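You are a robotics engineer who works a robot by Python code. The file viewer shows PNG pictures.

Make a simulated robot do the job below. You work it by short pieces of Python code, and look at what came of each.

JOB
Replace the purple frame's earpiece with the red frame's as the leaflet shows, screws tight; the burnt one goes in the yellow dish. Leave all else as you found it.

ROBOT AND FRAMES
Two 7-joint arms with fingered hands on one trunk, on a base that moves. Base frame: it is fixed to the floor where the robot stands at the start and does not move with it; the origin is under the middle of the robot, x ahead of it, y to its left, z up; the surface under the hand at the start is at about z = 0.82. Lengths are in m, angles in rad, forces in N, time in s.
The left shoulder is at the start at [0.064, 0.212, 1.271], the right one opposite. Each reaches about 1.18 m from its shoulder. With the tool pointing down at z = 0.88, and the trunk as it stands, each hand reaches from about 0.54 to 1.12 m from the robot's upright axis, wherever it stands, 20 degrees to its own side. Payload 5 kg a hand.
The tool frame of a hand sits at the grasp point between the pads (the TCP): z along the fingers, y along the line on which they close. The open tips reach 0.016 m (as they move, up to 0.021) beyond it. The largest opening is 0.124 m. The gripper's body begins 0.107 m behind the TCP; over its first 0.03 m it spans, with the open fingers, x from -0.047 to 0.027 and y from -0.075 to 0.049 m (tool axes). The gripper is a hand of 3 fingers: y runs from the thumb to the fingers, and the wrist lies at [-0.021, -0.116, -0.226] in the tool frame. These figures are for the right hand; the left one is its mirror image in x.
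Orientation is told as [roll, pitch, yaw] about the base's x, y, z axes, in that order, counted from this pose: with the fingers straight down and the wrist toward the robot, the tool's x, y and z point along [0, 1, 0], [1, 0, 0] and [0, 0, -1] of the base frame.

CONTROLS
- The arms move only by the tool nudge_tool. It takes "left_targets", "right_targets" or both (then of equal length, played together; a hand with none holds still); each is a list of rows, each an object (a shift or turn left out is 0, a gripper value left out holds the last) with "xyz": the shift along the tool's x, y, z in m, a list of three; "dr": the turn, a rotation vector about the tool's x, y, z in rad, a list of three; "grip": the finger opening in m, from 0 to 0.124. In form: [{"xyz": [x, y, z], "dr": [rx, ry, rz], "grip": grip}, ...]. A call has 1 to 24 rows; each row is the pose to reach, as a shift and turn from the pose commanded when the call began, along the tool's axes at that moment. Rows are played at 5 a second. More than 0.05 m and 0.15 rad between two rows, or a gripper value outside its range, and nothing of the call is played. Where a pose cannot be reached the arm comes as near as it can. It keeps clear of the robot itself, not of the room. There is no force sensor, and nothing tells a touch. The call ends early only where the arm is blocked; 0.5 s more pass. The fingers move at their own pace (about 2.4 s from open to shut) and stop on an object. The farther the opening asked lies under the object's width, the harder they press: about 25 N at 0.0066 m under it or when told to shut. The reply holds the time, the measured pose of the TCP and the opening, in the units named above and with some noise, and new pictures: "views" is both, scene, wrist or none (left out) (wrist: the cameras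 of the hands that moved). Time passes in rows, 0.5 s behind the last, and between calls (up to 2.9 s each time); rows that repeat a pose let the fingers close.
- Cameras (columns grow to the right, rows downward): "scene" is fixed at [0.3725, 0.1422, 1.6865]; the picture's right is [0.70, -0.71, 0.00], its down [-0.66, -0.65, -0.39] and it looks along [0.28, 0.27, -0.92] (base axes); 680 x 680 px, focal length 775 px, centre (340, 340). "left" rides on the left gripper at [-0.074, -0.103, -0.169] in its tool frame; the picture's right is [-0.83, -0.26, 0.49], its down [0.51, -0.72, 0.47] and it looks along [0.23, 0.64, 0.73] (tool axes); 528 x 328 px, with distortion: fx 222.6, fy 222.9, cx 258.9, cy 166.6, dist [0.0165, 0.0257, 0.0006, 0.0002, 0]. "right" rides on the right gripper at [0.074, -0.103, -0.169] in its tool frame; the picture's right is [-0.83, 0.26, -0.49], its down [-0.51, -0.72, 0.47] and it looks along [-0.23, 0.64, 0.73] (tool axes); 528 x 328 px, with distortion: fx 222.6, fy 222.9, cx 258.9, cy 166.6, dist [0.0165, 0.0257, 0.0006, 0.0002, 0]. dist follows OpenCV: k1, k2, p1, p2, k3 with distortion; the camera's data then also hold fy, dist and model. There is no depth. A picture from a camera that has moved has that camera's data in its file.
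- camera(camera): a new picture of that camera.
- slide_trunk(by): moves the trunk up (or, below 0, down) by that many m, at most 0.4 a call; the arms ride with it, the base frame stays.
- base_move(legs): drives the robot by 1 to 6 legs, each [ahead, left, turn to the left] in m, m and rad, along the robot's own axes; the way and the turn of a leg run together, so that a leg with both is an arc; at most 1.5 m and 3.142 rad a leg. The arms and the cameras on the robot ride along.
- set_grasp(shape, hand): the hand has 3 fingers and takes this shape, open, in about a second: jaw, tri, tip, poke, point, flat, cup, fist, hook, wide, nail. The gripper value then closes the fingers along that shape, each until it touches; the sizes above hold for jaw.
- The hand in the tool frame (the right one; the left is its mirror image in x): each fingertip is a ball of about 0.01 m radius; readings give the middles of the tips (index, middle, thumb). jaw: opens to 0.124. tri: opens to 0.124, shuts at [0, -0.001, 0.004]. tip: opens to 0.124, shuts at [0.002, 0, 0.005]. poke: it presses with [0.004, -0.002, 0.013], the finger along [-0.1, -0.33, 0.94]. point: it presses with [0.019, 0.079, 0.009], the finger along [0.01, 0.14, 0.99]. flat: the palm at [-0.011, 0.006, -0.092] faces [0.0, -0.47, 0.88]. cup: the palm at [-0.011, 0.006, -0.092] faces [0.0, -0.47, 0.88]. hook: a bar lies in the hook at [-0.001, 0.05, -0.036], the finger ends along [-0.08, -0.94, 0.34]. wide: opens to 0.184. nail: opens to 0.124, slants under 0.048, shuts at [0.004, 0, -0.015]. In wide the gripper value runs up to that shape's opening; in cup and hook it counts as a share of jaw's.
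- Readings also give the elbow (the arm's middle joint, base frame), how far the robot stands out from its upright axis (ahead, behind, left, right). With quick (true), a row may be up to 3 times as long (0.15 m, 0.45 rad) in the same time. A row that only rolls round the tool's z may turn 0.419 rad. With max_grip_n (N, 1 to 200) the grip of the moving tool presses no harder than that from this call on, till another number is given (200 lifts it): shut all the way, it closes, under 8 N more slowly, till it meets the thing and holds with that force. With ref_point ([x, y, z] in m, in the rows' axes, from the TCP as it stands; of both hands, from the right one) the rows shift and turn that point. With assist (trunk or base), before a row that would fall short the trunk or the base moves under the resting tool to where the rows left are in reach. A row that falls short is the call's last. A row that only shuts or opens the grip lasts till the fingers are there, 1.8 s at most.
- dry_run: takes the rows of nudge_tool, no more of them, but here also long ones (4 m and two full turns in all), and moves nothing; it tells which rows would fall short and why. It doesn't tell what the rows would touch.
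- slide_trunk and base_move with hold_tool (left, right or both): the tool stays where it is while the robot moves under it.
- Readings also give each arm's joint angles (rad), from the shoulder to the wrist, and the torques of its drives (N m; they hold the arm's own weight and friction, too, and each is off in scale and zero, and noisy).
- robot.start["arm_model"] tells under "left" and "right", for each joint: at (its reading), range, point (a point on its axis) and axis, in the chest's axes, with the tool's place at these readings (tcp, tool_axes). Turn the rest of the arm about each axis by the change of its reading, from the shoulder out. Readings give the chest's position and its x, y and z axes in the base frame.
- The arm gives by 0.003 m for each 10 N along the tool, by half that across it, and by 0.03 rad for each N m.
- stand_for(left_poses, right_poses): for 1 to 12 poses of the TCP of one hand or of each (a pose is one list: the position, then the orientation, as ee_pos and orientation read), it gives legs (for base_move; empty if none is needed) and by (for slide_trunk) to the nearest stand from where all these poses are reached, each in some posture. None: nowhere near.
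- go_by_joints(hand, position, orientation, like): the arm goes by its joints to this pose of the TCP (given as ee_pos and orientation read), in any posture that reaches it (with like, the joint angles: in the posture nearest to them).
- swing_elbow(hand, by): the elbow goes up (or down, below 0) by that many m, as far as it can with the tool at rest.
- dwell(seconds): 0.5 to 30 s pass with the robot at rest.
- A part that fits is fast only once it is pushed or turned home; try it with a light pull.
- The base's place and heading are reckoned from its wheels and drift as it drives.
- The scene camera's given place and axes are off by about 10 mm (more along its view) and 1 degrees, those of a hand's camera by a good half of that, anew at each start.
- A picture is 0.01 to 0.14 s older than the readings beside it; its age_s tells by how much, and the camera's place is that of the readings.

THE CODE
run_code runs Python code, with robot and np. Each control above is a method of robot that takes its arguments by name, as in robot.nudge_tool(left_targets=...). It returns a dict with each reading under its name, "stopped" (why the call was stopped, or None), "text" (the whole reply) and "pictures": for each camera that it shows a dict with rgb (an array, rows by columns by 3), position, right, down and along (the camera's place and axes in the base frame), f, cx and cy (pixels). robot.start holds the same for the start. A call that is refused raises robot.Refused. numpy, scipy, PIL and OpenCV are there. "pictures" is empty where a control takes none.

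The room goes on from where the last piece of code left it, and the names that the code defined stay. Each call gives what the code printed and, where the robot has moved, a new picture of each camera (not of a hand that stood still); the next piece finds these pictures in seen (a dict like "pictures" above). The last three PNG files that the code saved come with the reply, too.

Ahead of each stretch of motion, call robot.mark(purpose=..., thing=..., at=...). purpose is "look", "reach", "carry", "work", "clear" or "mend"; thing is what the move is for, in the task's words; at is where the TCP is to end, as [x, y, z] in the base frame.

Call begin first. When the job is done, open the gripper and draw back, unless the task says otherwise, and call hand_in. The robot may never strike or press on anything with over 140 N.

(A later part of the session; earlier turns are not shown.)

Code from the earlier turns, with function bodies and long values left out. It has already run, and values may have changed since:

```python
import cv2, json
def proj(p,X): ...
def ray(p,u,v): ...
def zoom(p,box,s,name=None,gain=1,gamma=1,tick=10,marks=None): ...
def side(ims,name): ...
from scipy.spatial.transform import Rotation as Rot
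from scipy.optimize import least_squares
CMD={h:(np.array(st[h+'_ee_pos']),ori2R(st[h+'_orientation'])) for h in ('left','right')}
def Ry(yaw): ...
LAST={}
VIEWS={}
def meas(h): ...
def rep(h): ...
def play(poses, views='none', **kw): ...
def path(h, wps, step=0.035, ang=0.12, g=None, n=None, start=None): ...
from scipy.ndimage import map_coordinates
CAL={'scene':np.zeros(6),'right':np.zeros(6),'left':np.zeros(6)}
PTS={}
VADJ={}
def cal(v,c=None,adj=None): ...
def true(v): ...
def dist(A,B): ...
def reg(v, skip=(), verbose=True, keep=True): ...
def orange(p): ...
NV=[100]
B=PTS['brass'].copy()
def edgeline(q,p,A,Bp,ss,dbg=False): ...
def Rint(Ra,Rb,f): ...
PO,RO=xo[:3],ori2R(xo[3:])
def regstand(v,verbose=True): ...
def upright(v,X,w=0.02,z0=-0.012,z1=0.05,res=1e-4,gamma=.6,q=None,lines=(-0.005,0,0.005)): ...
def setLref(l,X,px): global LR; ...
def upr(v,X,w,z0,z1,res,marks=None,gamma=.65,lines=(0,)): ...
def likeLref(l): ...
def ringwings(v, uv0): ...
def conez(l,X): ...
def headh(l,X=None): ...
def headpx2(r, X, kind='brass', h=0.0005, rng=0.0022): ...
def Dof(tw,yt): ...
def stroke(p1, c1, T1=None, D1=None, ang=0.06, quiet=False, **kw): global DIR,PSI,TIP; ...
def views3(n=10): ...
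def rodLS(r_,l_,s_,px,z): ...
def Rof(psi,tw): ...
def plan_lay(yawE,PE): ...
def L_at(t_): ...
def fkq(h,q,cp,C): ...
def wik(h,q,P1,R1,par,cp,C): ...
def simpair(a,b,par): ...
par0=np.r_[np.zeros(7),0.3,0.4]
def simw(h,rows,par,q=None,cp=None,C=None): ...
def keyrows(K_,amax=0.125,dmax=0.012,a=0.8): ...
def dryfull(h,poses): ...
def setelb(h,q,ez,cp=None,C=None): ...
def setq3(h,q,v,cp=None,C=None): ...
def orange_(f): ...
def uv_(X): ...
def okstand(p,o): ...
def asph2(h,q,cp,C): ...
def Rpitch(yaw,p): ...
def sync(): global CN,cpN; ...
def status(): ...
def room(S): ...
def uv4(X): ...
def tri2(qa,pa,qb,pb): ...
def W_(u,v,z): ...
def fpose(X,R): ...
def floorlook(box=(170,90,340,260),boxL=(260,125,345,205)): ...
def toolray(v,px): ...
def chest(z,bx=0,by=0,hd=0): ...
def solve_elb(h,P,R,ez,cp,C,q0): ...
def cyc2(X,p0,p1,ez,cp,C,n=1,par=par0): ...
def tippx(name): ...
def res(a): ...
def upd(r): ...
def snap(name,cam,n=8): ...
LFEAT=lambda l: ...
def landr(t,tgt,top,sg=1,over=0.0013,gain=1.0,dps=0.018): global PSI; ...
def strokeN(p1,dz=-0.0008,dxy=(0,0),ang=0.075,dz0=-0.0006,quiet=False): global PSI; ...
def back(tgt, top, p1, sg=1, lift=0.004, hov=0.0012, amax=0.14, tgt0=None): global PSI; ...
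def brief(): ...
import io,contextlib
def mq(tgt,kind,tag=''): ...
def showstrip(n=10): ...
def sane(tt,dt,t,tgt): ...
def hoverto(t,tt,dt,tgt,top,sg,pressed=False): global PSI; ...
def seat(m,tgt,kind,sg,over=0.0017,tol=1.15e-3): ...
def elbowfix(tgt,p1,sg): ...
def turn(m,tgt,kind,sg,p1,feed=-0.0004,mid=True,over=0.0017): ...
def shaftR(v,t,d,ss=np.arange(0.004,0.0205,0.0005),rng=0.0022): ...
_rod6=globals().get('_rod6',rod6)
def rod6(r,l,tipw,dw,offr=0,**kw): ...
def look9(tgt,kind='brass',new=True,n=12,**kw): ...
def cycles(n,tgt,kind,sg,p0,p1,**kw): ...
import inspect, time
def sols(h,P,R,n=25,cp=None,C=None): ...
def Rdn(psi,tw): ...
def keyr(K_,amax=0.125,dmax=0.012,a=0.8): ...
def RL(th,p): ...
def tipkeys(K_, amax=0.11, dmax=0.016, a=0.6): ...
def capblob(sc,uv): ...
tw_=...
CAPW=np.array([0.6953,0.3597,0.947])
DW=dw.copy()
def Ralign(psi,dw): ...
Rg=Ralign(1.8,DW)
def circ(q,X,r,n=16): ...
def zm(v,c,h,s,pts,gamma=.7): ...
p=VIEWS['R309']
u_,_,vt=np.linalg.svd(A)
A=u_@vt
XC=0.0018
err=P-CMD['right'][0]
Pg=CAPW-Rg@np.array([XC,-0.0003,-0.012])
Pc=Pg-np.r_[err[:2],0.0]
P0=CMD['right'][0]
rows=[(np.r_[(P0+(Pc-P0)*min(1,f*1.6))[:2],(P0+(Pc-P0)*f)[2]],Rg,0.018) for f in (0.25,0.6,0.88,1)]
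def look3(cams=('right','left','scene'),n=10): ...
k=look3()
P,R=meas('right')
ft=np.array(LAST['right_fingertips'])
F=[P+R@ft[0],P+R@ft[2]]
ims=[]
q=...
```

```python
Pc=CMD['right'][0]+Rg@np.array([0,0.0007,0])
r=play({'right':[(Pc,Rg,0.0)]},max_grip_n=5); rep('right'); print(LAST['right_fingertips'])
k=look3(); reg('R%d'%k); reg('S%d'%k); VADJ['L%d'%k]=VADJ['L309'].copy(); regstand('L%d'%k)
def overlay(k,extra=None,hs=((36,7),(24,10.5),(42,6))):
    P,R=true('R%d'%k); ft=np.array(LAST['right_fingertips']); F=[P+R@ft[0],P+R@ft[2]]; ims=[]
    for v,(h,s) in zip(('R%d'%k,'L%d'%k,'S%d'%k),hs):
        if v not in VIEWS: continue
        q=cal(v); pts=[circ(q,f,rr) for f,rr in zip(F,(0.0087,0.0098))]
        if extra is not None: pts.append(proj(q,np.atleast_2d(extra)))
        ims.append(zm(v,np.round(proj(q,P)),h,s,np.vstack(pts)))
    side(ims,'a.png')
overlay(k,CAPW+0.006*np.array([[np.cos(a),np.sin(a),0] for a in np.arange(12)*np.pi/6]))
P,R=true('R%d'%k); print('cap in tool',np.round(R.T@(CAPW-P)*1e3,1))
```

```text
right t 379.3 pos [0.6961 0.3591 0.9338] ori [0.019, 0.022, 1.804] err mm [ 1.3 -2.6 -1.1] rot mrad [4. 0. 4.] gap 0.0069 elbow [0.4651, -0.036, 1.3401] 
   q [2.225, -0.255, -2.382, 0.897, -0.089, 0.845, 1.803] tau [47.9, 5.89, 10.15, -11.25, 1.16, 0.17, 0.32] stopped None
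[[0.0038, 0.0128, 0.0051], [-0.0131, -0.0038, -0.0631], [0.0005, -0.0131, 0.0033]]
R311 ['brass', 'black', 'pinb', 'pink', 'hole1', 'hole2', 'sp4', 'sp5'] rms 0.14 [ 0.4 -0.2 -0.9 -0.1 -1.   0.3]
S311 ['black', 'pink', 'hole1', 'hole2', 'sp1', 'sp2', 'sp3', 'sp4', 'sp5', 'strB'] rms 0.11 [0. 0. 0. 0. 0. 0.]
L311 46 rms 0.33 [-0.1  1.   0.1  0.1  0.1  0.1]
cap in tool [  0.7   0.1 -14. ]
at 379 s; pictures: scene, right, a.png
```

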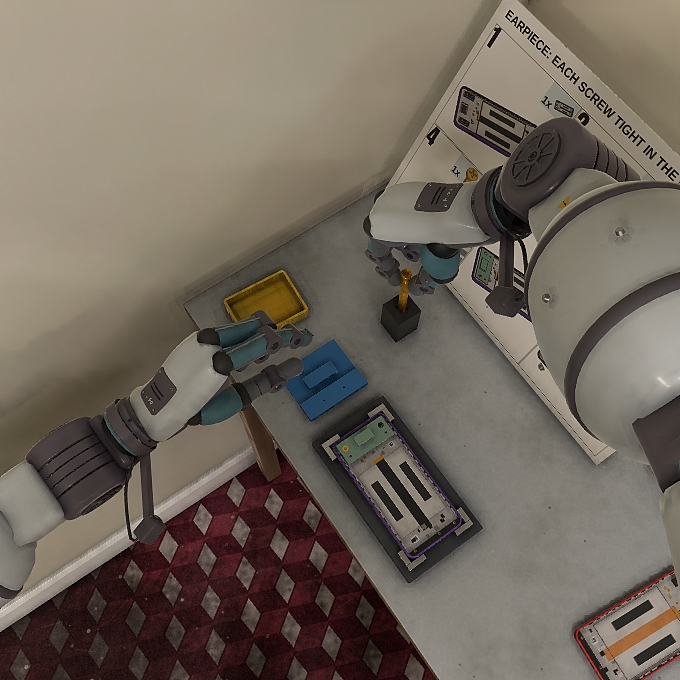

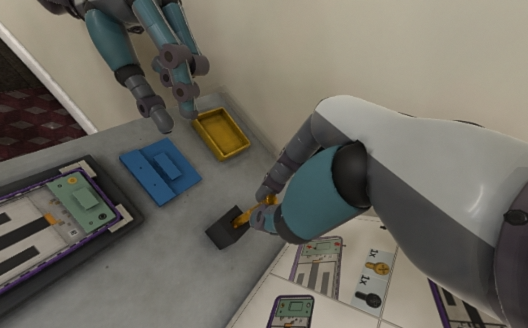

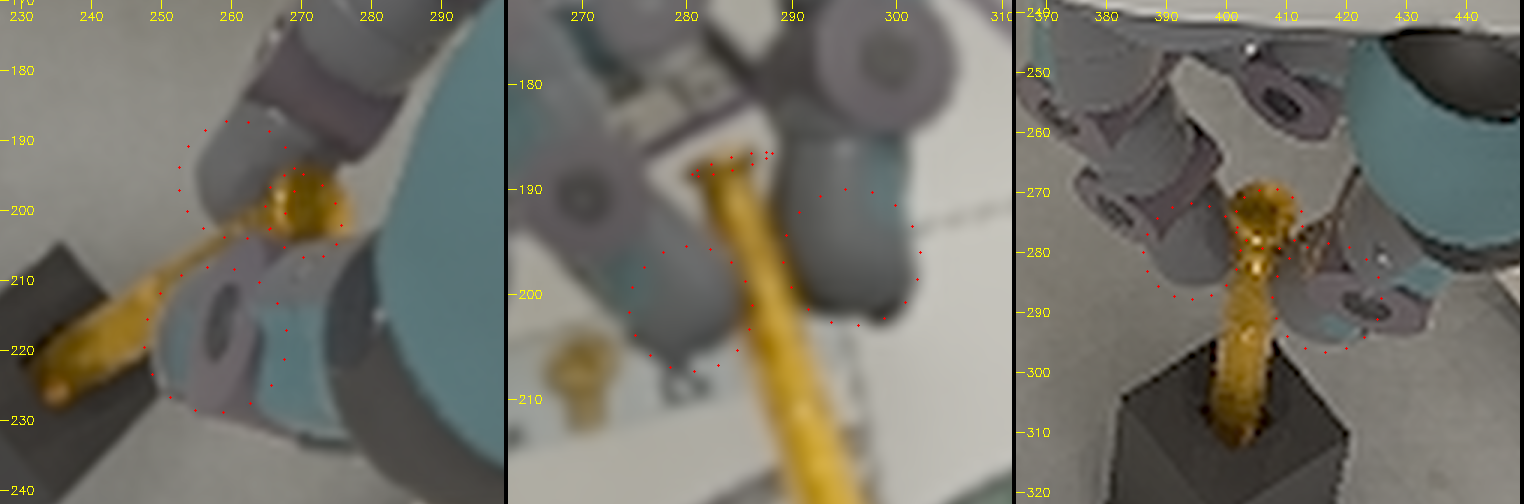

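```python
TIPZ=np.array([0.0015,0.0,0.0987]); GP=np.array([0.0018,0.0,0.004])
P0,R0_=CMD['right']
PH=B+[0,0,0.009]-Ry(2.0)@TIPZ
wps=[(P0-0.03*DW,R0_),(P0-0.052*DW,R0_),(np.array([0.655,0.315,P0[2]+0.056]),Rint(R0_,Ry(2.0),0.4)),(np.array([0.57,0.292,PH[2]+0.022]),Rint(R0_,Ry(2.0),0.9)),(PH,Ry(2.0))]
rowsR=path('right',wps,step=0.016); n=len(rowsR)
rl=path('left',[(PO,RO)],n=8); rowsL=[(CMD['left'][0],CMD['left'][1],None)]*(n-8)+rl
cpN=np.array(LAST['chest position']); CN=np.array(LAST['chest axes']).T
oR=simw('right',rowsR,par0); oL=simw('left',rowsL,par0); print(n)
for x,a,b in zip(rowsR,oR,oL):
    SR,SL=asph2('right',a[:7],cpN,CN),asph2('left',b[:7],cpN,CN); tipw=x[0]+x[1]@TIPZ; rod=np.array([np.r_[tipw+[0,0,s],0.005] for s in np.arange(0,0.11,0.01)])
    print(np.round(tipw,3),np.round(a,2),'hands %.3f rod %.3f'%(dist(SR,SL),dist(rod,SL)))
print(dryfull('right',rowsR)['text'][:100])
```

```text
19
[0.692 0.359 0.845] [ 2.23 -0.25 -2.36  0.9  -0.12  0.85  1.83  1.34  0.  ] hands 0.106 rod 0.129
[0.692 0.359 0.855] [ 2.24 -0.24 -2.34  0.9  -0.15  0.86  1.85  1.35  0.  ] hands 0.108 rod 0.129
[0.692 0.359 0.866] [ 2.25 -0.23 -2.31  0.91 -0.18  0.87  1.87  1.35  0.  ] hands 0.111 rod 0.129
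[0.693 0.36  0.881] [ 2.26 -0.23 -2.29  0.91 -0.2   0.88  1.9   1.36  0.  ] hands 0.116 rod 0.129
[0.692 0.36  0.889] [ 2.26 -0.22 -2.27  0.91 -0.22  0.89  1.91  1.36  0.  ] hands 0.119 rod 0.129
[0.688 0.352 0.89 ] [ 2.27 -0.19 -2.26  0.96 -0.24  0.88  1.91  1.36  0.  ] hands 0.116 rod 0.127
[0.678 0.338 0.891] [ 2.29 -0.15 -2.24  1.03 -0.26  0.86  1.9   1.37  0.  ] hands 0.109 rod 0.123
[0.665 0.323 0.892] [ 2.3  -0.11 -2.23  1.11 -0.28  0.83  1.89  1.38  0.  ] hands 0.103 rod 0.119
[0.653 0.313 0.892] [ 2.32 -0.08 -2.22  1.18 -0.3   0.82  1.88  1.39  0.  ] hands 0.097 rod 0.115
[0.64  0.307 0.891] [ 2.33 -0.05 -2.21  1.23 -0.31  0.8   1.88  1.39  0.  ] hands 0.089 rod 0.110
[0.626 0.302 0.889] [ 2.34 -0.03 -2.21  1.29 -0.32  0.77  1.88  1.4   0.  ] hands 0.080 rod 0.104
[0.611 0.297 0.886] [ 2.34 -0.02 -2.2   1.34 -0.33  0.75  1.87  1.4   0.  ] hands 0.069 rod 0.096
[0.596 0.294 0.882] [ 2.35 -0.   -2.2   1.39 -0.34  0.72  1.87  1.41  0.  ] hands 0.060 rod 0.089
[0.582 0.292 0.877] [ 2.35  0.01 -2.2   1.43 -0.35  0.7   1.87  1.41  0.  ] hands 0.056 rod 0.085
[0.569 0.291 0.873] [ 2.36  0.01 -2.2   1.47 -0.36  0.68  1.87  1.41  0.  ] hands 0.057 rod 0.082
[0.559 0.291 0.868] [ 2.36  0.01 -2.2   1.5  -0.36  0.66  1.88  1.41  0.  ] hands 0.057 rod 0.079
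[0.549 0.292 0.862] [ 2.36  0.02 -2.21  1.52 -0.37  0.64  1.88  1.41  0.  ] hands 0.055 rod 0.079
[0.541 0.292 0.856] [ 2.35  0.01 -2.21  1.54 -0.38  0.62  1.88  1.41  0.  ] hands 0.055 rod 0.082
[0.534 0.293 0.851] [ 2.35  0.01 -2.21  1.55 -0.38  0.6   1.89  1.41  0.  ] hands 0.057 rod 0.081
every row is in reach
right fingertips at the last pose, as now bent (base frame): [[0.529, 0.302, 0
at 379 s; pictures: scene
```

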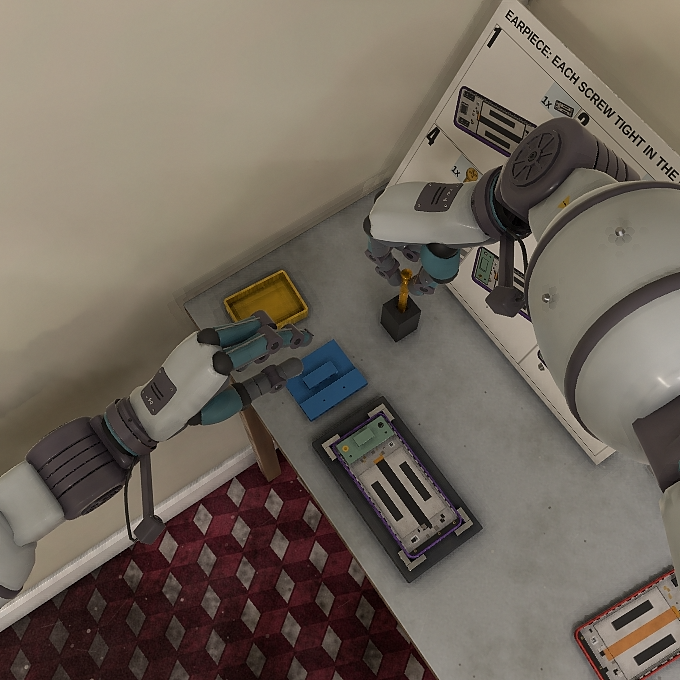

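```python
robot.mark(purpose='carry',thing='screwdriver',at=[float(x) for x in PH])
r=play({'right':rowsR,'left':rowsL}); rep('right'); rep('left'); print(LAST['right_fingertips']); PSI=2.0
k=look3(); reg('R%d'%k); reg('S%d'%k); sh=likeLref('L%d'%k); print('Lshift',sh)
P,R=true('R%d'%k); tw_=P+R@TIPZ
side([zm('R%d'%k,np.round(proj(cal('R%d'%k),tw_+[0,0,0.04])),40,7,proj(cal('R%d'%k),np.array([tw_,B]))),upr('L%d'%k,B,0.012,-0.004,0.052,1e-4,[tw_])],'a.png'); print(k)
```

```text
right t 383.5 pos [0.5357 0.2909 0.9496] ori [0.002, 0.0, 2.002] err mm [ 0.7 -2.8  0.2] rot mrad [-1.  2.  2.] gap 0.0055 elbow [0.4822, -0.1819, 1.3728] 
   q [2.279, 0.07, -2.105, 1.56, -0.604, 0.651, 2.039] tau [43.57, 4.85, 18.07, -6.47, 0.97, -0.15, 0.28] stopped None
left t 383.5 pos [0.6231 0.3868 0.9009] ori [-0.538, -1.135, 0.248] err mm [ 3.2 -2.3 -0.4] rot mrad [3. 6. 1.] gap 0.0255 elbow [-0.0564, 0.5082, 0.8728] 
   q [0.171, 0.588, 0.063, 1.937, 0.361, 0.19, 0.456] tau [10.53, 18.93, 9.91, 15.78, 0.12, 1.8, -0.01] stopped None
[[0.0038, 0.0128, 0.0051], [-0.0129, -0.0041, -0.0685], [0.0009, -0.0124, 0.0042]]
R312 ['brass', 'pinb', 'hole2'] rms 0.08 [-0.7 -1.1 -0.  -0.   0.   0.1]
S312 ['sp1', 'sp4', 'strB'] rms 0.07 [0. 0. 0. 0. 0. 0.]
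code148:13: RuntimeWarning: invalid value encountered in scalar divide
  m=w*np.clip(sg*du-7.5,0,1); C.append((m.sum(),(m*uu).sum()/m.sum(),(m*vv).sum()/m.sum()))
Traceback (most recent call last):
  File "code292", line 4, in <module>
    k=look3(); reg('R%d'%k); reg('S%d'%k); sh=likeLref('L%d'%k); print('Lshift',sh)
                                              ~~~~~~~~^^^^^^^^^
  File "code148", line 4, in likeLref
    VADJ[l]=VADJ[LR].copy(); sh=LFEAT(l)-LFEAT(LR)
                                ~~~~~^^^
  File "code252", line 2, in <lambda>
    px=ringwings('L288',(506.3,318)); print(px); setLref('L288',B,px); LFEAT=lambda l: ringwings(l,proj(cal(LR),B))
                                                                                       ~~~~~~~~~^^^^^^^^^^^^^^^^^^^
  File "code148", line 10, in ringwings
    u0,v0=int(round(uv[0])),int(round(uv[1])); vv,uu=np.mgrid[v0-8:min(328,v0+9),u0-18:min(528,u0+19)]; W=f[vv,uu]
              ~~~~~^^^^^^^
ValueError: cannot convert float NaN to integer
at 384 s; pictures: scene, right, left
```

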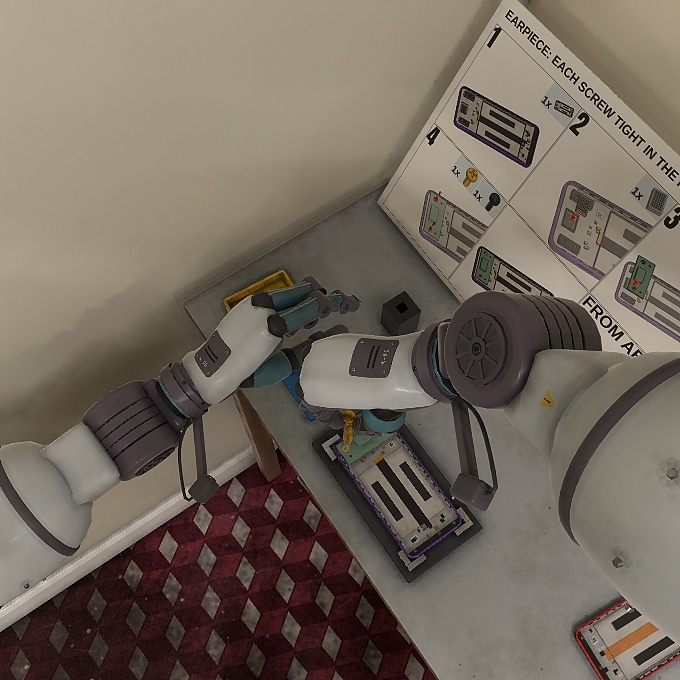

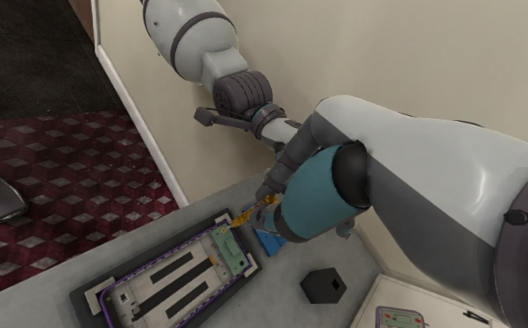

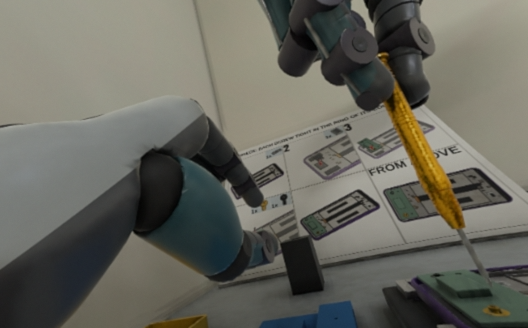

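```python
snap('L312','left',12)
px=ringwings('L312',(496,311)); print(px); setLref('L312',B,px)
def lookz(tgt,k=None,show=True,tag='',rs=np.arange(0.026,0.056,0.001),guess=None):
    if k is None: k=look3(('right','left'),10)
    r,l='R%d'%k,'L%d'%k
    with contextlib.redirect_stdout(io.StringIO()) as f_: reg(r)
    if l!=LR: likeLref(l)
    P,R=true(r)
    t0,d0=(P+R@TIPZ,R@np.array([0,0,1.])) if guess is None else guess
    t,d=_rod6(r,l,t0,d0,0,rs=rs); tt,dt=R.T@(t-P),R.T@d; g=tt+dt*(GP[2]-tt[2])/dt[2]
    print(tag,k,'t',LAST['t'],'psi %.2f'%PSI,f_.getvalue().strip()[5:],'\n  tip-tgt',np.round((t-tgt)*1e3,2),'lean',np.round(d[:2],3),'tip in tool',np.round(tt*1e3,1),'at pinch',np.round(g[:2]*1e3,1),'true-cmd',np.round((P-CMD['right'][0])*1e3,1),'gap',LAST['right_finger_gap'])
    if show:
        M=np.array([t-s*d for s in(0,0.01,0.02,0.03,0.04,0.05,0.07,0.1)])
        side([zm(r,np.round(proj(cal(r),t+[0,0,0.03])),27,11,proj(cal(r),np.vstack([M,tgt]))),upr(l,tgt,0.008,-0.004,0.026,5e-5,M[:3]),upr(l,tgt,0.005,-0.003,0.009,2e-5,None,lines=())],'a.png')
    return t,d,tt,dt
t,d,tt,dt=lookz(B,312); headh('L312')
```

```text
[495.9495 311.4445]
[ 1.   1.1  0.8 -0.1  0.1 -0. ] [-0.0, -0.0]
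 312 t 383.5 psi 2.00 ['brass', 'pinb', 'hole2'] rms 0.08 [-0.7 -1.1 -0.  -0.   0.   0.1] 
  tip-tgt [-0.15 -2.75  7.93] lean [-0.007 -0.008] tip in tool [ 1.4  1.6 99.8] at pinch [0.5 1.9] true-cmd [ 0.4 -4.2  0.1] gap 0.0055
L312 dark band -0.42..1.08  yellow -1.52..2.12 cone [30.54  2.16]
at 384 s; pictures: a.png
```

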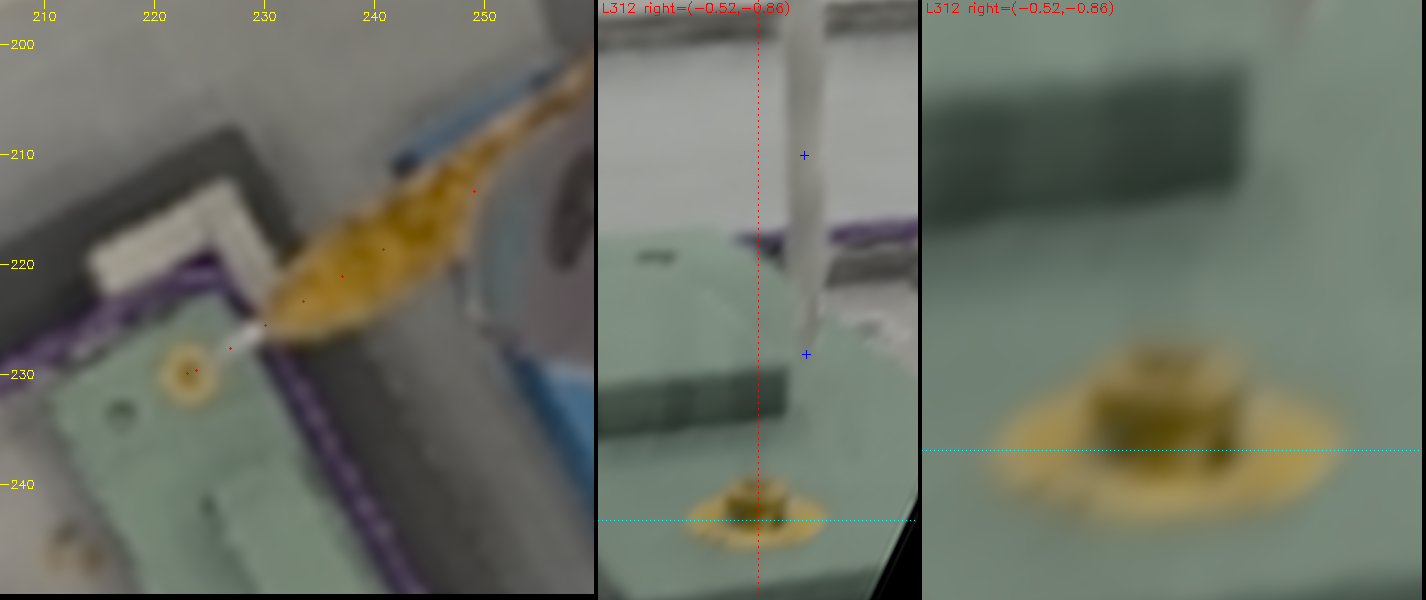

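```python
def zpose(tipw,psi,T=None,g=None): R=Ry(psi); return (np.asarray(tipw)-R@(TIPZ if T is None else T),R,g)
def ztip(): return CMD['right'][0]+CMD['right'][1]@TIPZ
TIPZ=tt.copy(); c=ztip(); e=B+[0,0,0.0038]-t
robot.mark(purpose='reach',thing='brass screw',at=[float(x) for x in zpose(B+[0,0,0.0016],2.1)[0]])
rows=[zpose(c+np.r_[e[:2]*min(1,f*1.3),e[2]*f],PSI+0.03*(i+1)) for i,f in enumerate((0.4,0.8,1))]
r=play({'right':rows}); PSI+=0.09; rep('right')
t,d,tt,dt=lookz(B)
```

```text
right t 384.6 pos [0.5366 0.2949 0.946 ] ori [0.001, 0.0, 2.088] err mm [ 1.3 -1.8  0.7] rot mrad [-0.  1. -2.] gap 0.0055 elbow [0.4839, -0.1755, 1.3572] 
   q [2.244, 0.059, -2.077, 1.518, -0.607, 0.724, 1.962] tau [43.59, 3.4, 18.0, -4.08, 1.08, 0.09, 0.26] stopped None
 313 t 384.6 psi 2.09 ['brass', 'black', 'pink', 'hole2', 'sp1'] rms 0.22 [-0.8  0.1 -0.7  0.2 -0.1  0.1] 
  tip-tgt [0.32 0.65 3.63] lean [ 0.014 -0.025] tip in tool [ 1.6  0.1 99.4] at pinch [1.6 2.9] true-cmd [ 0.3 -2.3 -0.5] gap 0.0055
at 385 s; pictures: scene, right, a.png
```

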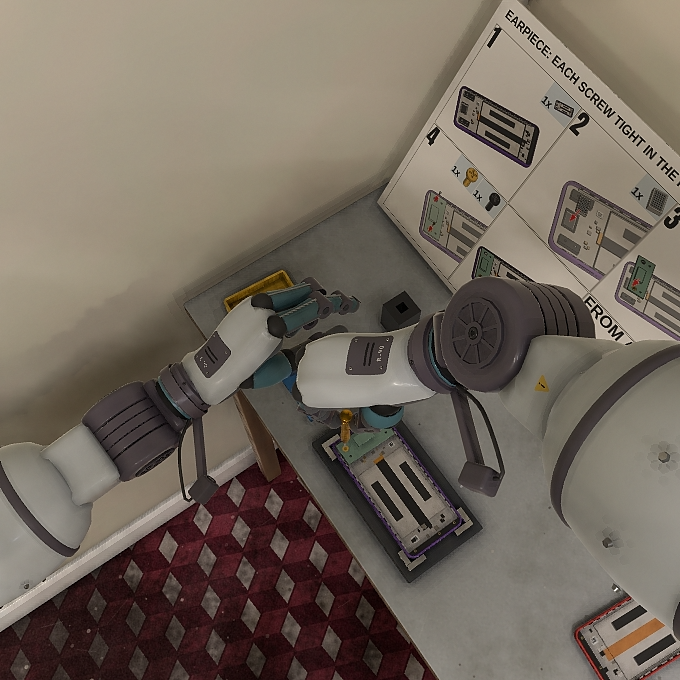

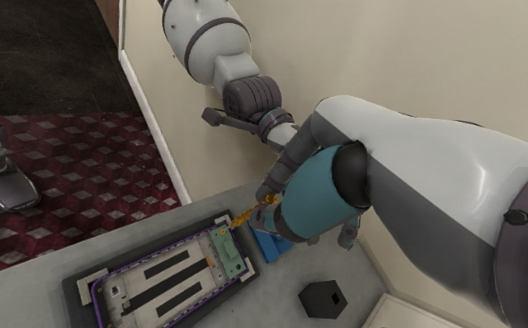

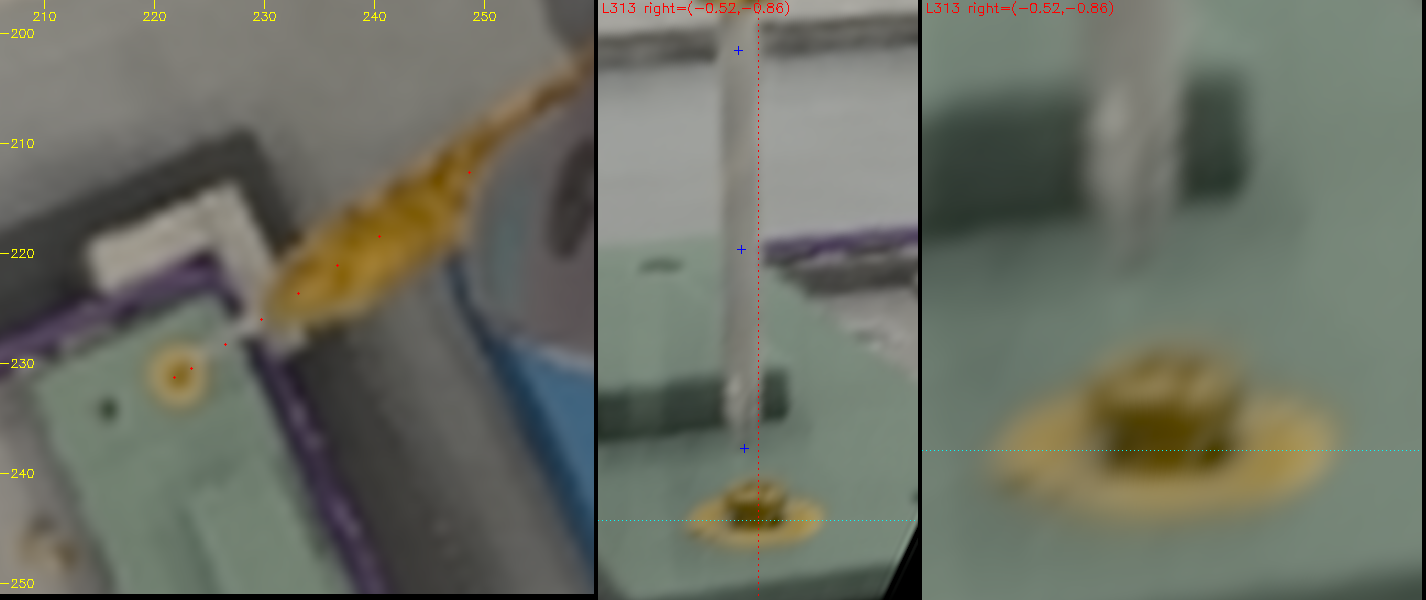

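```python
c=ztip(); e=B-t; e[2]=0
robot.mark(purpose='work',thing='brass screw',at=[float(x) for x in zpose(B+[0,0,0.0],2.2)[0]])
rows=[zpose(c+e+[0,0,-z],PSI+0.025*(i+1)) for i,z in enumerate((0.001,0.0023,0.0037))]
r=play({'right':rows}); PSI+=0.075; rep('right')
t,d,tt,dt=lookz(B)
```

```text
right t 385.5 pos [0.5348 0.2948 0.9429] ori [0.0, -0.001, 2.161] err mm [-0.2 -1.4  1.3] rot mrad [ 1.  1. -4.] gap 0.0062 elbow [0.4853, -0.1715, 1.352] 
   q [2.222, 0.054, -2.056, 1.489, -0.611, 0.785, 1.895] tau [42.66, 3.38, 16.41, -5.69, 0.88, 0.12, 0.3] stopped None
 314 t 385.5 psi 2.17 ['brass', 'black', 'pink', 'hole2', 'sp1', 'sp5'] rms 0.15 [-0.5 -0.3 -1.6  0.1 -0.1  0.5] 
  tip-tgt [ 0.23 -0.26  1.34] lean [-0.004 -0.025] tip in tool [ 2.  -0.4 98.6] at pinch [0.2 1.5] true-cmd [ 0.3 -2.1  0.1] gap 0.0062
at 385 s; pictures: scene, right, a.png
```

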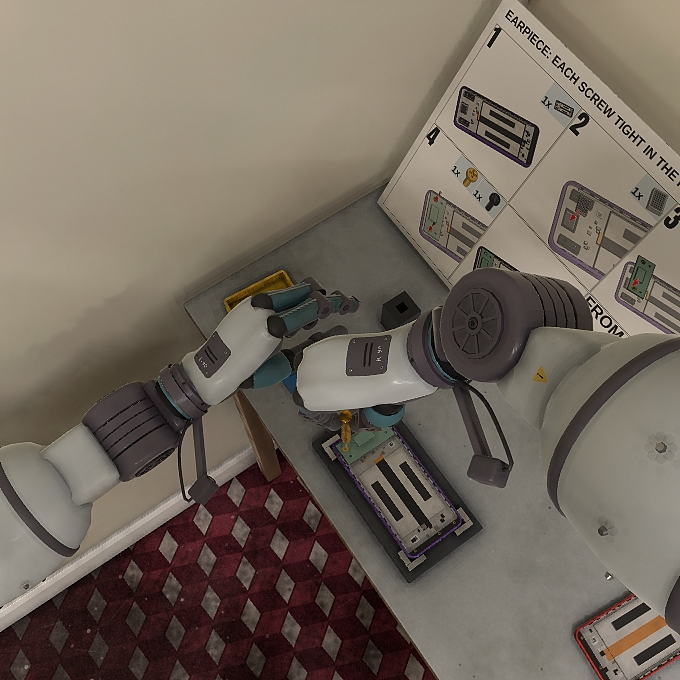

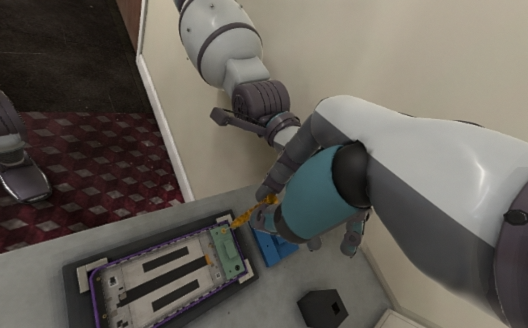

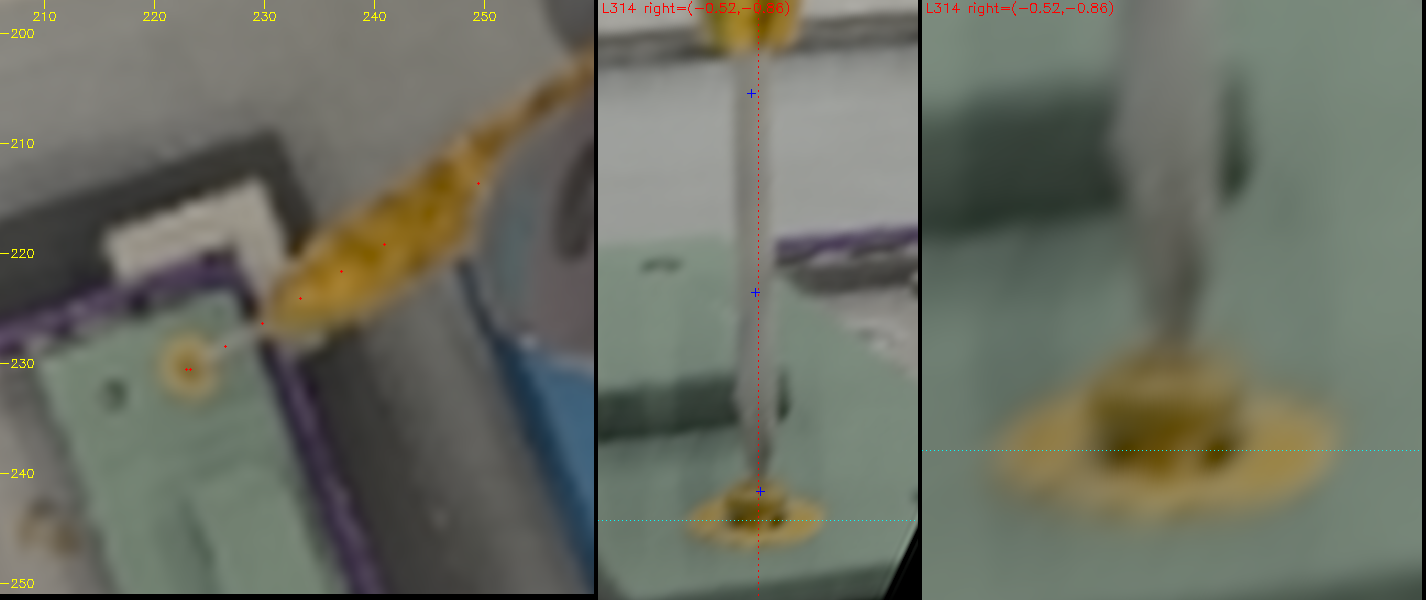

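```python
def gcmd(): return CMD['right'][0]+CMD['right'][1]@GP
def rollrows(p1,g1,dz0=0.0,ang=0.15,ramp=2.5,fast=2.5,grip=None):
    p0=PSI; g0=gcmd(); N=int(np.ceil(abs(p1-p0)/ang+ramp-1))+1; i=np.arange(1,N+1); w=np.minimum(1,np.minimum(i/ramp,(N+1-i)/ramp)); f=np.cumsum(w)/w.sum(); rows=[]
    for j,x in zip(i,f):
        g=np.r_[(g0+(g1-g0)*min(1,x*fast))[:2],g0[2]+dz0*min(1,j/2)+(g1[2]-g0[2]-dz0)*j/N]; rows.append(zpose(g,p0+(p1-p0)*x,GP,grip))
    return rows
def checkrows(rowsR=None,rowsL=None):
    cp=np.array(LAST['chest position']); C=np.array(LAST['chest axes']).T; n=len(rowsR or rowsL)
    oR=simw('right',rowsR or [meas('right')]*n,par0); oL=simw('left',rowsL or [meas('left')]*n,par0); D=[];RR=[];RLl=[]
    for a,b in zip(oR,oL): SR,SL=asph2('right',a[:7],cp,C),asph2('left',b[:7],cp,C); D.append(dist(SR,SL)); RR.append(room(SR)[:3]); RLl.append(room(SL)[:3])
    print('hands %.3f'%min(D),'room R',np.min(RR,0),'L',np.min(RLl,0),'err %.3f %.3f'%(oR[:,8].max(),oL[:,8].max()),'end R',np.round(oR[-1,:8],2),'L',np.round(oL[-1,:8],2)); return min(D)
rows=rollrows(4.6,np.r_[B[:2],gcmd()[2]-0.0014],dz0=-0.0005,ang=0.145)
print(len(rows)); assert checkrows(rows)>0.015
robot.mark(purpose='work',thing='brass screw',at=[float(x) for x in rows[-1][0]])
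r=play({'right':rows}); PSI=4.6; rep('right'); print(LAST['right_fingertips'])
t,d,tt,dt=lookz(B); headh('L%d'%(NV[0]+100))
```

```text
20
hands 0.035 room R [0.073 0.319 0.117] L [0.05  0.584 0.03 ] err 0.000 0.000 end R [ 2.21 -0.34 -2.03  1.25 -1.19  1.8   0.01  1.33] L [0.17 0.59 0.06 1.94 0.36 0.19 0.46 0.87]
right t 389.9 pos [0.5337 0.2914 0.9409] ori [-0.007, -0.002, -1.683] err mm [ 1.8 -1.9  0.7] rot mrad [-1.  7.  0.] gap 0.0081 elbow [0.4644, -0.018, 1.2607] 
   q [2.012, -0.267, -1.806, 1.251, -1.447, 1.995, 0.058] tau [42.2, 1.41, 15.89, -2.13, -0.01, 1.51, 0.35] stopped None
[[0.0033, 0.0115, 0.0045], [-0.0129, -0.0041, -0.0685], [0.001, -0.0118, 0.0026]]
 315 t 389.9 psi 4.60 ['black', 'pinb', 'pink', 'hole1', 'hole2', 'sp1', 'sp2', 'sp3', 'sp5'] rms 0.14 [ 2.1  1.1 -2.4  0.3 -0.1  0.1] 
  tip-tgt [0.95 4.8  1.01] lean [-0.013  0.078] tip in tool [-0.4 -5.8 95.1] at pinch [1.  1.3] true-cmd [ 3.1 -1.1 -2.3] gap 0.0081
L315 dark band -0.42..1.08  yellow -1.48..2.12 cone [23.31 -2.48]
at 390 s; pictures: scene, right, a.png
```

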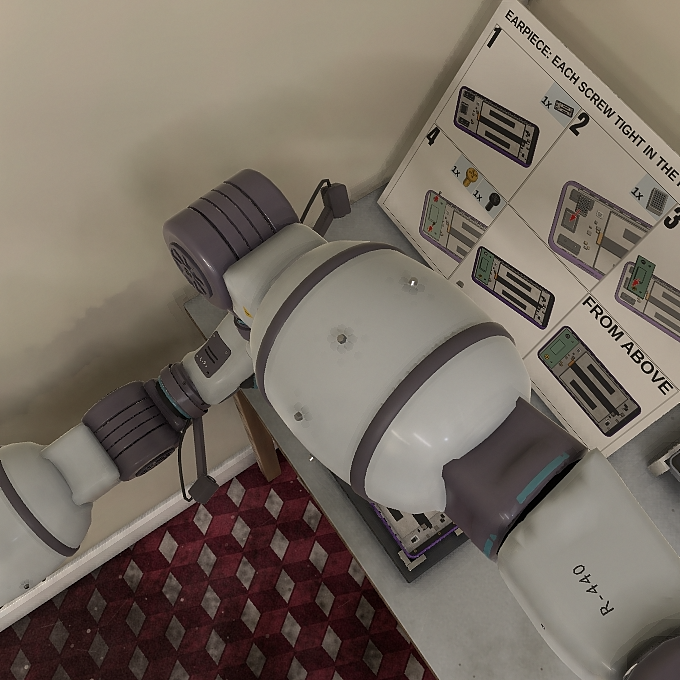

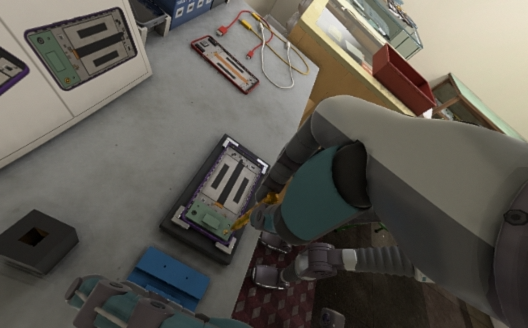

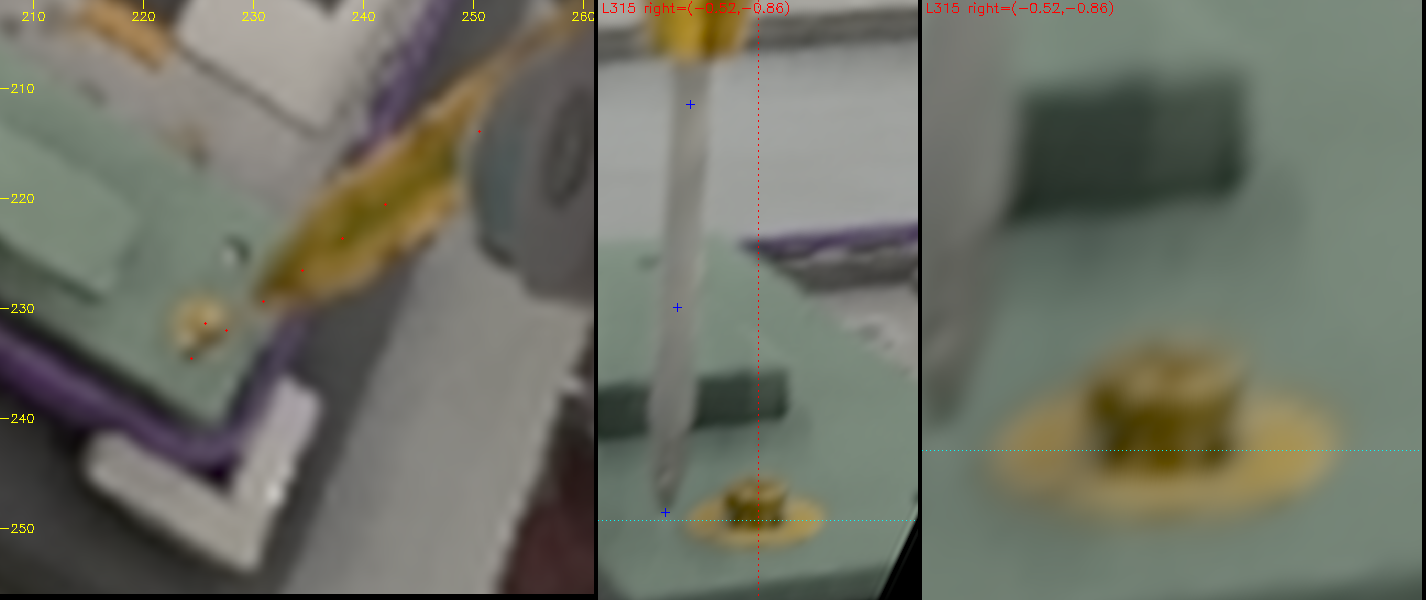

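```python
ims=[]
for k in (313,314,315):
    ims.append(upright('L%d'%k,B,w=0.03,z0=0.06,z1=0.135,res=1.4e-4,lines=(0,)))
side(ims,'a.png')
side([zoom(VIEWS['R%d'%k],(240,175,295,230),8,tick=10,gamma=.7) for k in (313,314,315)],'b.png')
for k in (312,313,314,315): print(k,conez('L%d'%k,B), VIEWS['R%d'%k]['log']['right_ee_pos'],VADJ['R%d'%k]*1e3)
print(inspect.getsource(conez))
```

```text
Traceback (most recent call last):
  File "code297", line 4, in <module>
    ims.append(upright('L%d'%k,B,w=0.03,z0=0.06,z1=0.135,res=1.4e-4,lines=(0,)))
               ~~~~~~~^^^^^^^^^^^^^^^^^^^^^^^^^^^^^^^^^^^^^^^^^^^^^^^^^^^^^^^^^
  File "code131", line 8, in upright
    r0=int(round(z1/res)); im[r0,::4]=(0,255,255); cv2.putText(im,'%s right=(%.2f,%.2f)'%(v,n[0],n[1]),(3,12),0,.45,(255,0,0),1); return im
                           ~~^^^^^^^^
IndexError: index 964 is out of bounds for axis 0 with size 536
at 390 s; pictures: none, as the robot has not moved
```

```python
ims=[]
for k in (313,314,315):
    ims.append(upright('L%d'%k,B+[0,0,0.1],w=0.03,z0=-0.04,z1=0.035,res=1.4e-4,lines=(0,)))
side(ims,'a.png')
side([zoom(VIEWS['R%d'%k],(240,175,295,230),8,tick=10,gamma=.7) for k in (313,314,315)],'b.png')
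for k in (312,313,314,315): print(k,conez('L%d'%k,B), VIEWS['R%d'%k]['log']['right_ee_pos'],VADJ['R%d'%k]*1e3)
```

```text
312 (np.float64(30.53813598304987), np.float64(2.1619387603193534)) [0.5357, 0.2909, 0.9496] [-0.6514 -1.0544 -0.0255 -0.0045  0.0245  0.131 ]
313 (np.float64(25.942860014736652), np.float64(-1.061775179943344)) [0.5366, 0.2949, 0.946] [-0.7862  0.0962 -0.7202  0.2094 -0.0875  0.1414]
314 (np.float64(23.716807674616575), np.float64(-0.5658629413688904)) [0.5348, 0.2948, 0.9429] [-0.4524 -0.3058 -1.5504  0.1289 -0.0521  0.5387]
315 (np.float64(23.312715657055378), np.float64(-2.477812676842141)) [0.5337, 0.2914, 0.9409] [ 2.1137  1.1292 -2.4166  0.3054 -0.0646  0.1166]
at 390 s; pictures: a.png, b.png
```

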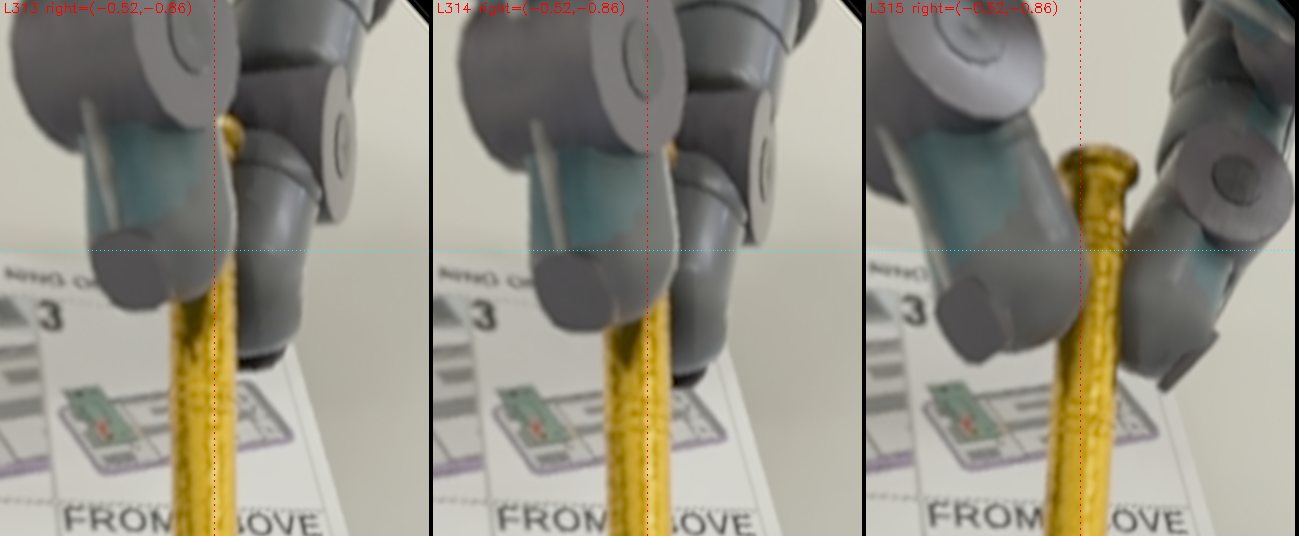

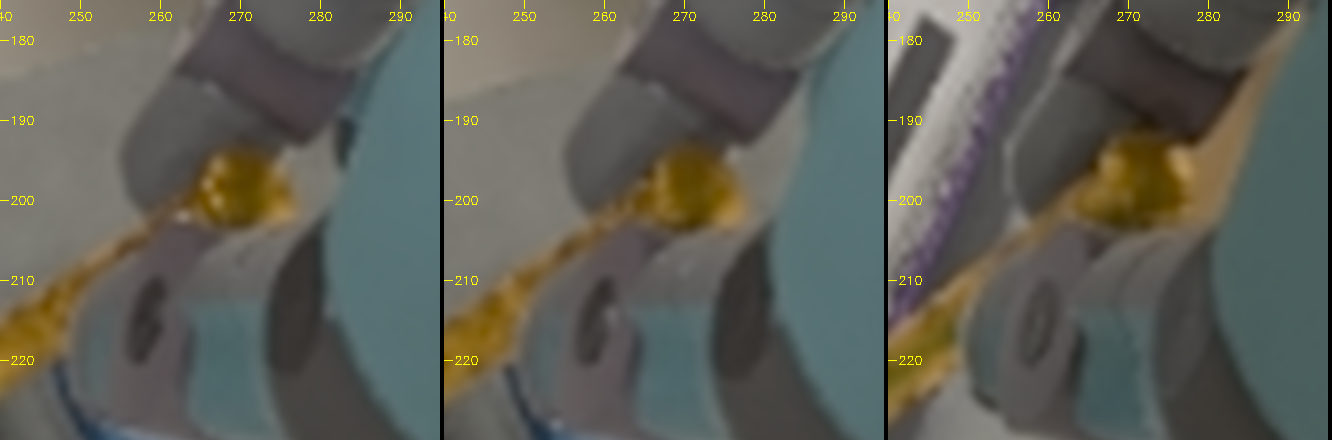

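```python
def tcam(v):
    # the hand camera of a view, in its own tool frame
    q=dict(cal(v,adj=np.zeros(6))); P,R=VIEWS[v]['tcp']; q['position']=R.T@(q['position']-P)
    for a in('right','down','along'): q[a]=R.T@q[a]
    return q
def cappx(v,uv=(270.5,198.3),rad_=5.6):
    # centre of the round cap from its outline against the grey fingers
    f=VIEWS[v]['fl']; o=np.clip((orange(VIEWS[v])-0.15)/0.3,0,1); uv=np.array(uv,float); a=np.radians(np.r_[np.arange(-140,20,8)])
    rr=np.arange(3,9,0.1)
    for it in range(4):
        E=[]
        for t_ in a:
            pr=map_coordinates(o,[uv[1]+rr*np.sin(t_),uv[0]+rr*np.cos(t_)],order=1); E.append(uv+(3+pr.sum()*0.1)*np.array([np.cos(t_),np.sin(t_)]))
        E=np.array(E); uv=least_squares(lambda c:np.linalg.norm(E-c,axis=1)-rad_,uv,loss='soft_l1',f_scale=0.2).x
    return uv
def pinchx(v,tt,dt,ss=np.arange(0.026,0.052,0.001),verbose=True):
    q=tcam(v); n,c=edgeline(q,VIEWS[v],tt,tt-dt,ss); uv=cappx(v)
    # plane through the camera, the barrel's middle and the cap
    M=tt-0.038*dt; M=M-n*(n@M-c); n2=np.cross(M-q['position'],ray(q,*uv)); n2/=np.linalg.norm(n2); c2=n2@q['position']
    f=lambda n,c:(c-n[2]*0.004)/n[0]
    if verbose: print(v,'x at pinch: barrel %.2f  barrel+cap %.2f'%(f(n,c)*1e3,f(n2,c2)*1e3),'cap px',np.round(uv,2))
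    return f(n2,c2)
for k,T_ in ((312,[1.4,1.6,99.8]),(313,[1.6,.1,99.4]),(314,[2,-.4,98.6]),(315,[-.4,-5.8,96])):
    T_=np.array(T_)*1e-3; d_=T_-GP; d_/=np.linalg.norm(d_); pinchx('R%d'%k,T_,d_)
q=tcam('R314'); print(proj(q,np.array([[0.0018,0,-0.014],[0.0018,0,-0.016],[0.0028,0,-0.014],[0.0018,0.001,-0.014]])))
ims=[]
for k in (311,313,315):
    q=tcam('R%d'%k); ims.append(zm('R%d'%k,(262,204),24,10,np.vstack([circ(q,np.array([0.0022,0.0125,0.005]),0.0087,24),circ(q,np.array([0.0003,-0.0125,0.0033]),0.0098,24)])))
side(ims,'a.png')
```

```text
R312 x at pinch: barrel 0.50  barrel+cap 2.29 cap px [270.64 198.78]
R313 x at pinch: barrel 3.57  barrel+cap 2.47 cap px [270.6  198.65]
R314 x at pinch: barrel 1.78  barrel+cap 2.14 cap px [271.17 198.35]
R315 x at pinch: barrel 3.14  barrel+cap -0.44 cap px [278.62 195.87]
[[269.3251 200.2272]
 [270.4663 199.4796]
 [268.4602 199.7258]
 [269.5683 199.3541]]
at 390 s; pictures: a.png
```

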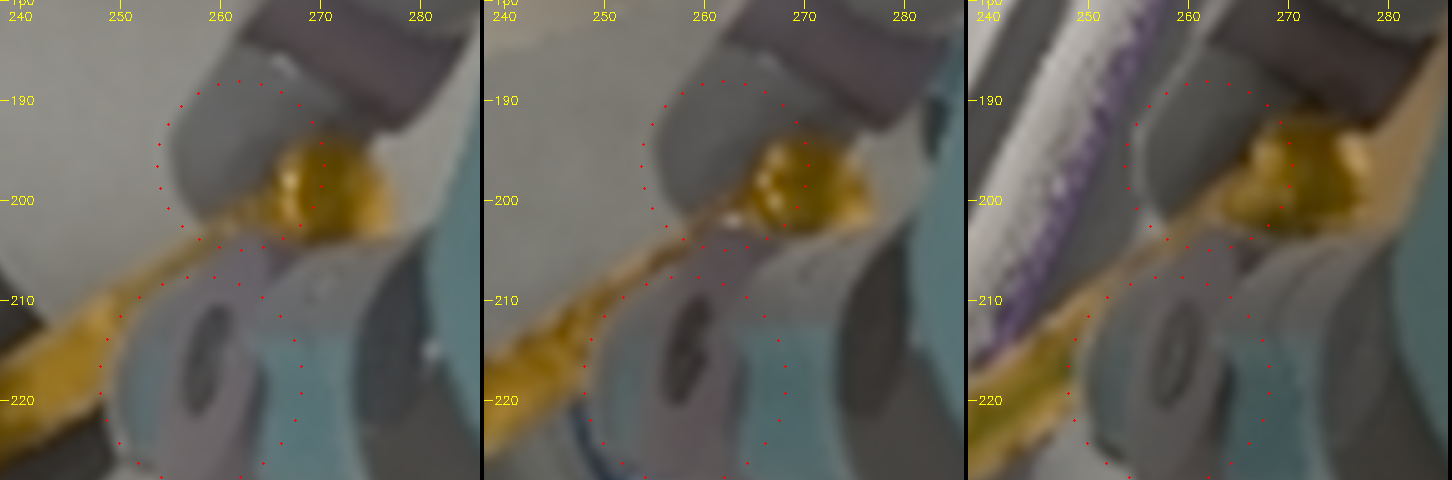

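```python
TIPZ=tt.copy(); c=ztip(); e=B+[0,0,0.0036]-t
robot.mark(purpose='mend',thing='brass screw',at=[float(x) for x in zpose(B+[0,0,0.0036],4.7)[0]])
rows=[zpose(c+np.r_[e[:2]*f,z],PSI+0.022*(i+1)) for i,(f,z) in enumerate(((0,0.0025),(0.45,0.0038),(0.9,0.0032),(1,e[2]+0.0003)))]
r=play({'right':rows}); PSI+=0.088; rep('right')
t,d,tt,dt=lookz(B,guess=(B+[0,0,0.0036],d))
```

```text
right t 391.1 pos [0.5323 0.287  0.9433] ori [-0.002, 0.002, -1.596] err mm [ 0.8 -1.5  0.2] rot mrad [ 2.  2. -1.] gap 0.0081 elbow [0.469, -0.0296, 1.2577] 
   q [1.998, -0.244, -1.784, 1.302, -1.515, 2.009, 0.0] tau [41.22, 0.83, 17.43, -1.06, -0.08, 1.58, 0.46] stopped None
 316 t 391.1 psi 4.69 ['black', 'pinb', 'pink', 'hole1', 'hole2', 'sp1', 'sp2', 'sp3'] rms 0.15 [ 1.   0.7 -3.3  0.7  0.3  0.3] 
  tip-tgt [-1.65  1.14  3.11] lean [-0.038  0.098] tip in tool [-1.3 -6.6 95.3] at pinch [2.1 2.2] true-cmd [ 2.1 -1.  -3. ] gap 0.0081
at 391 s; pictures: scene, right, a.png
```

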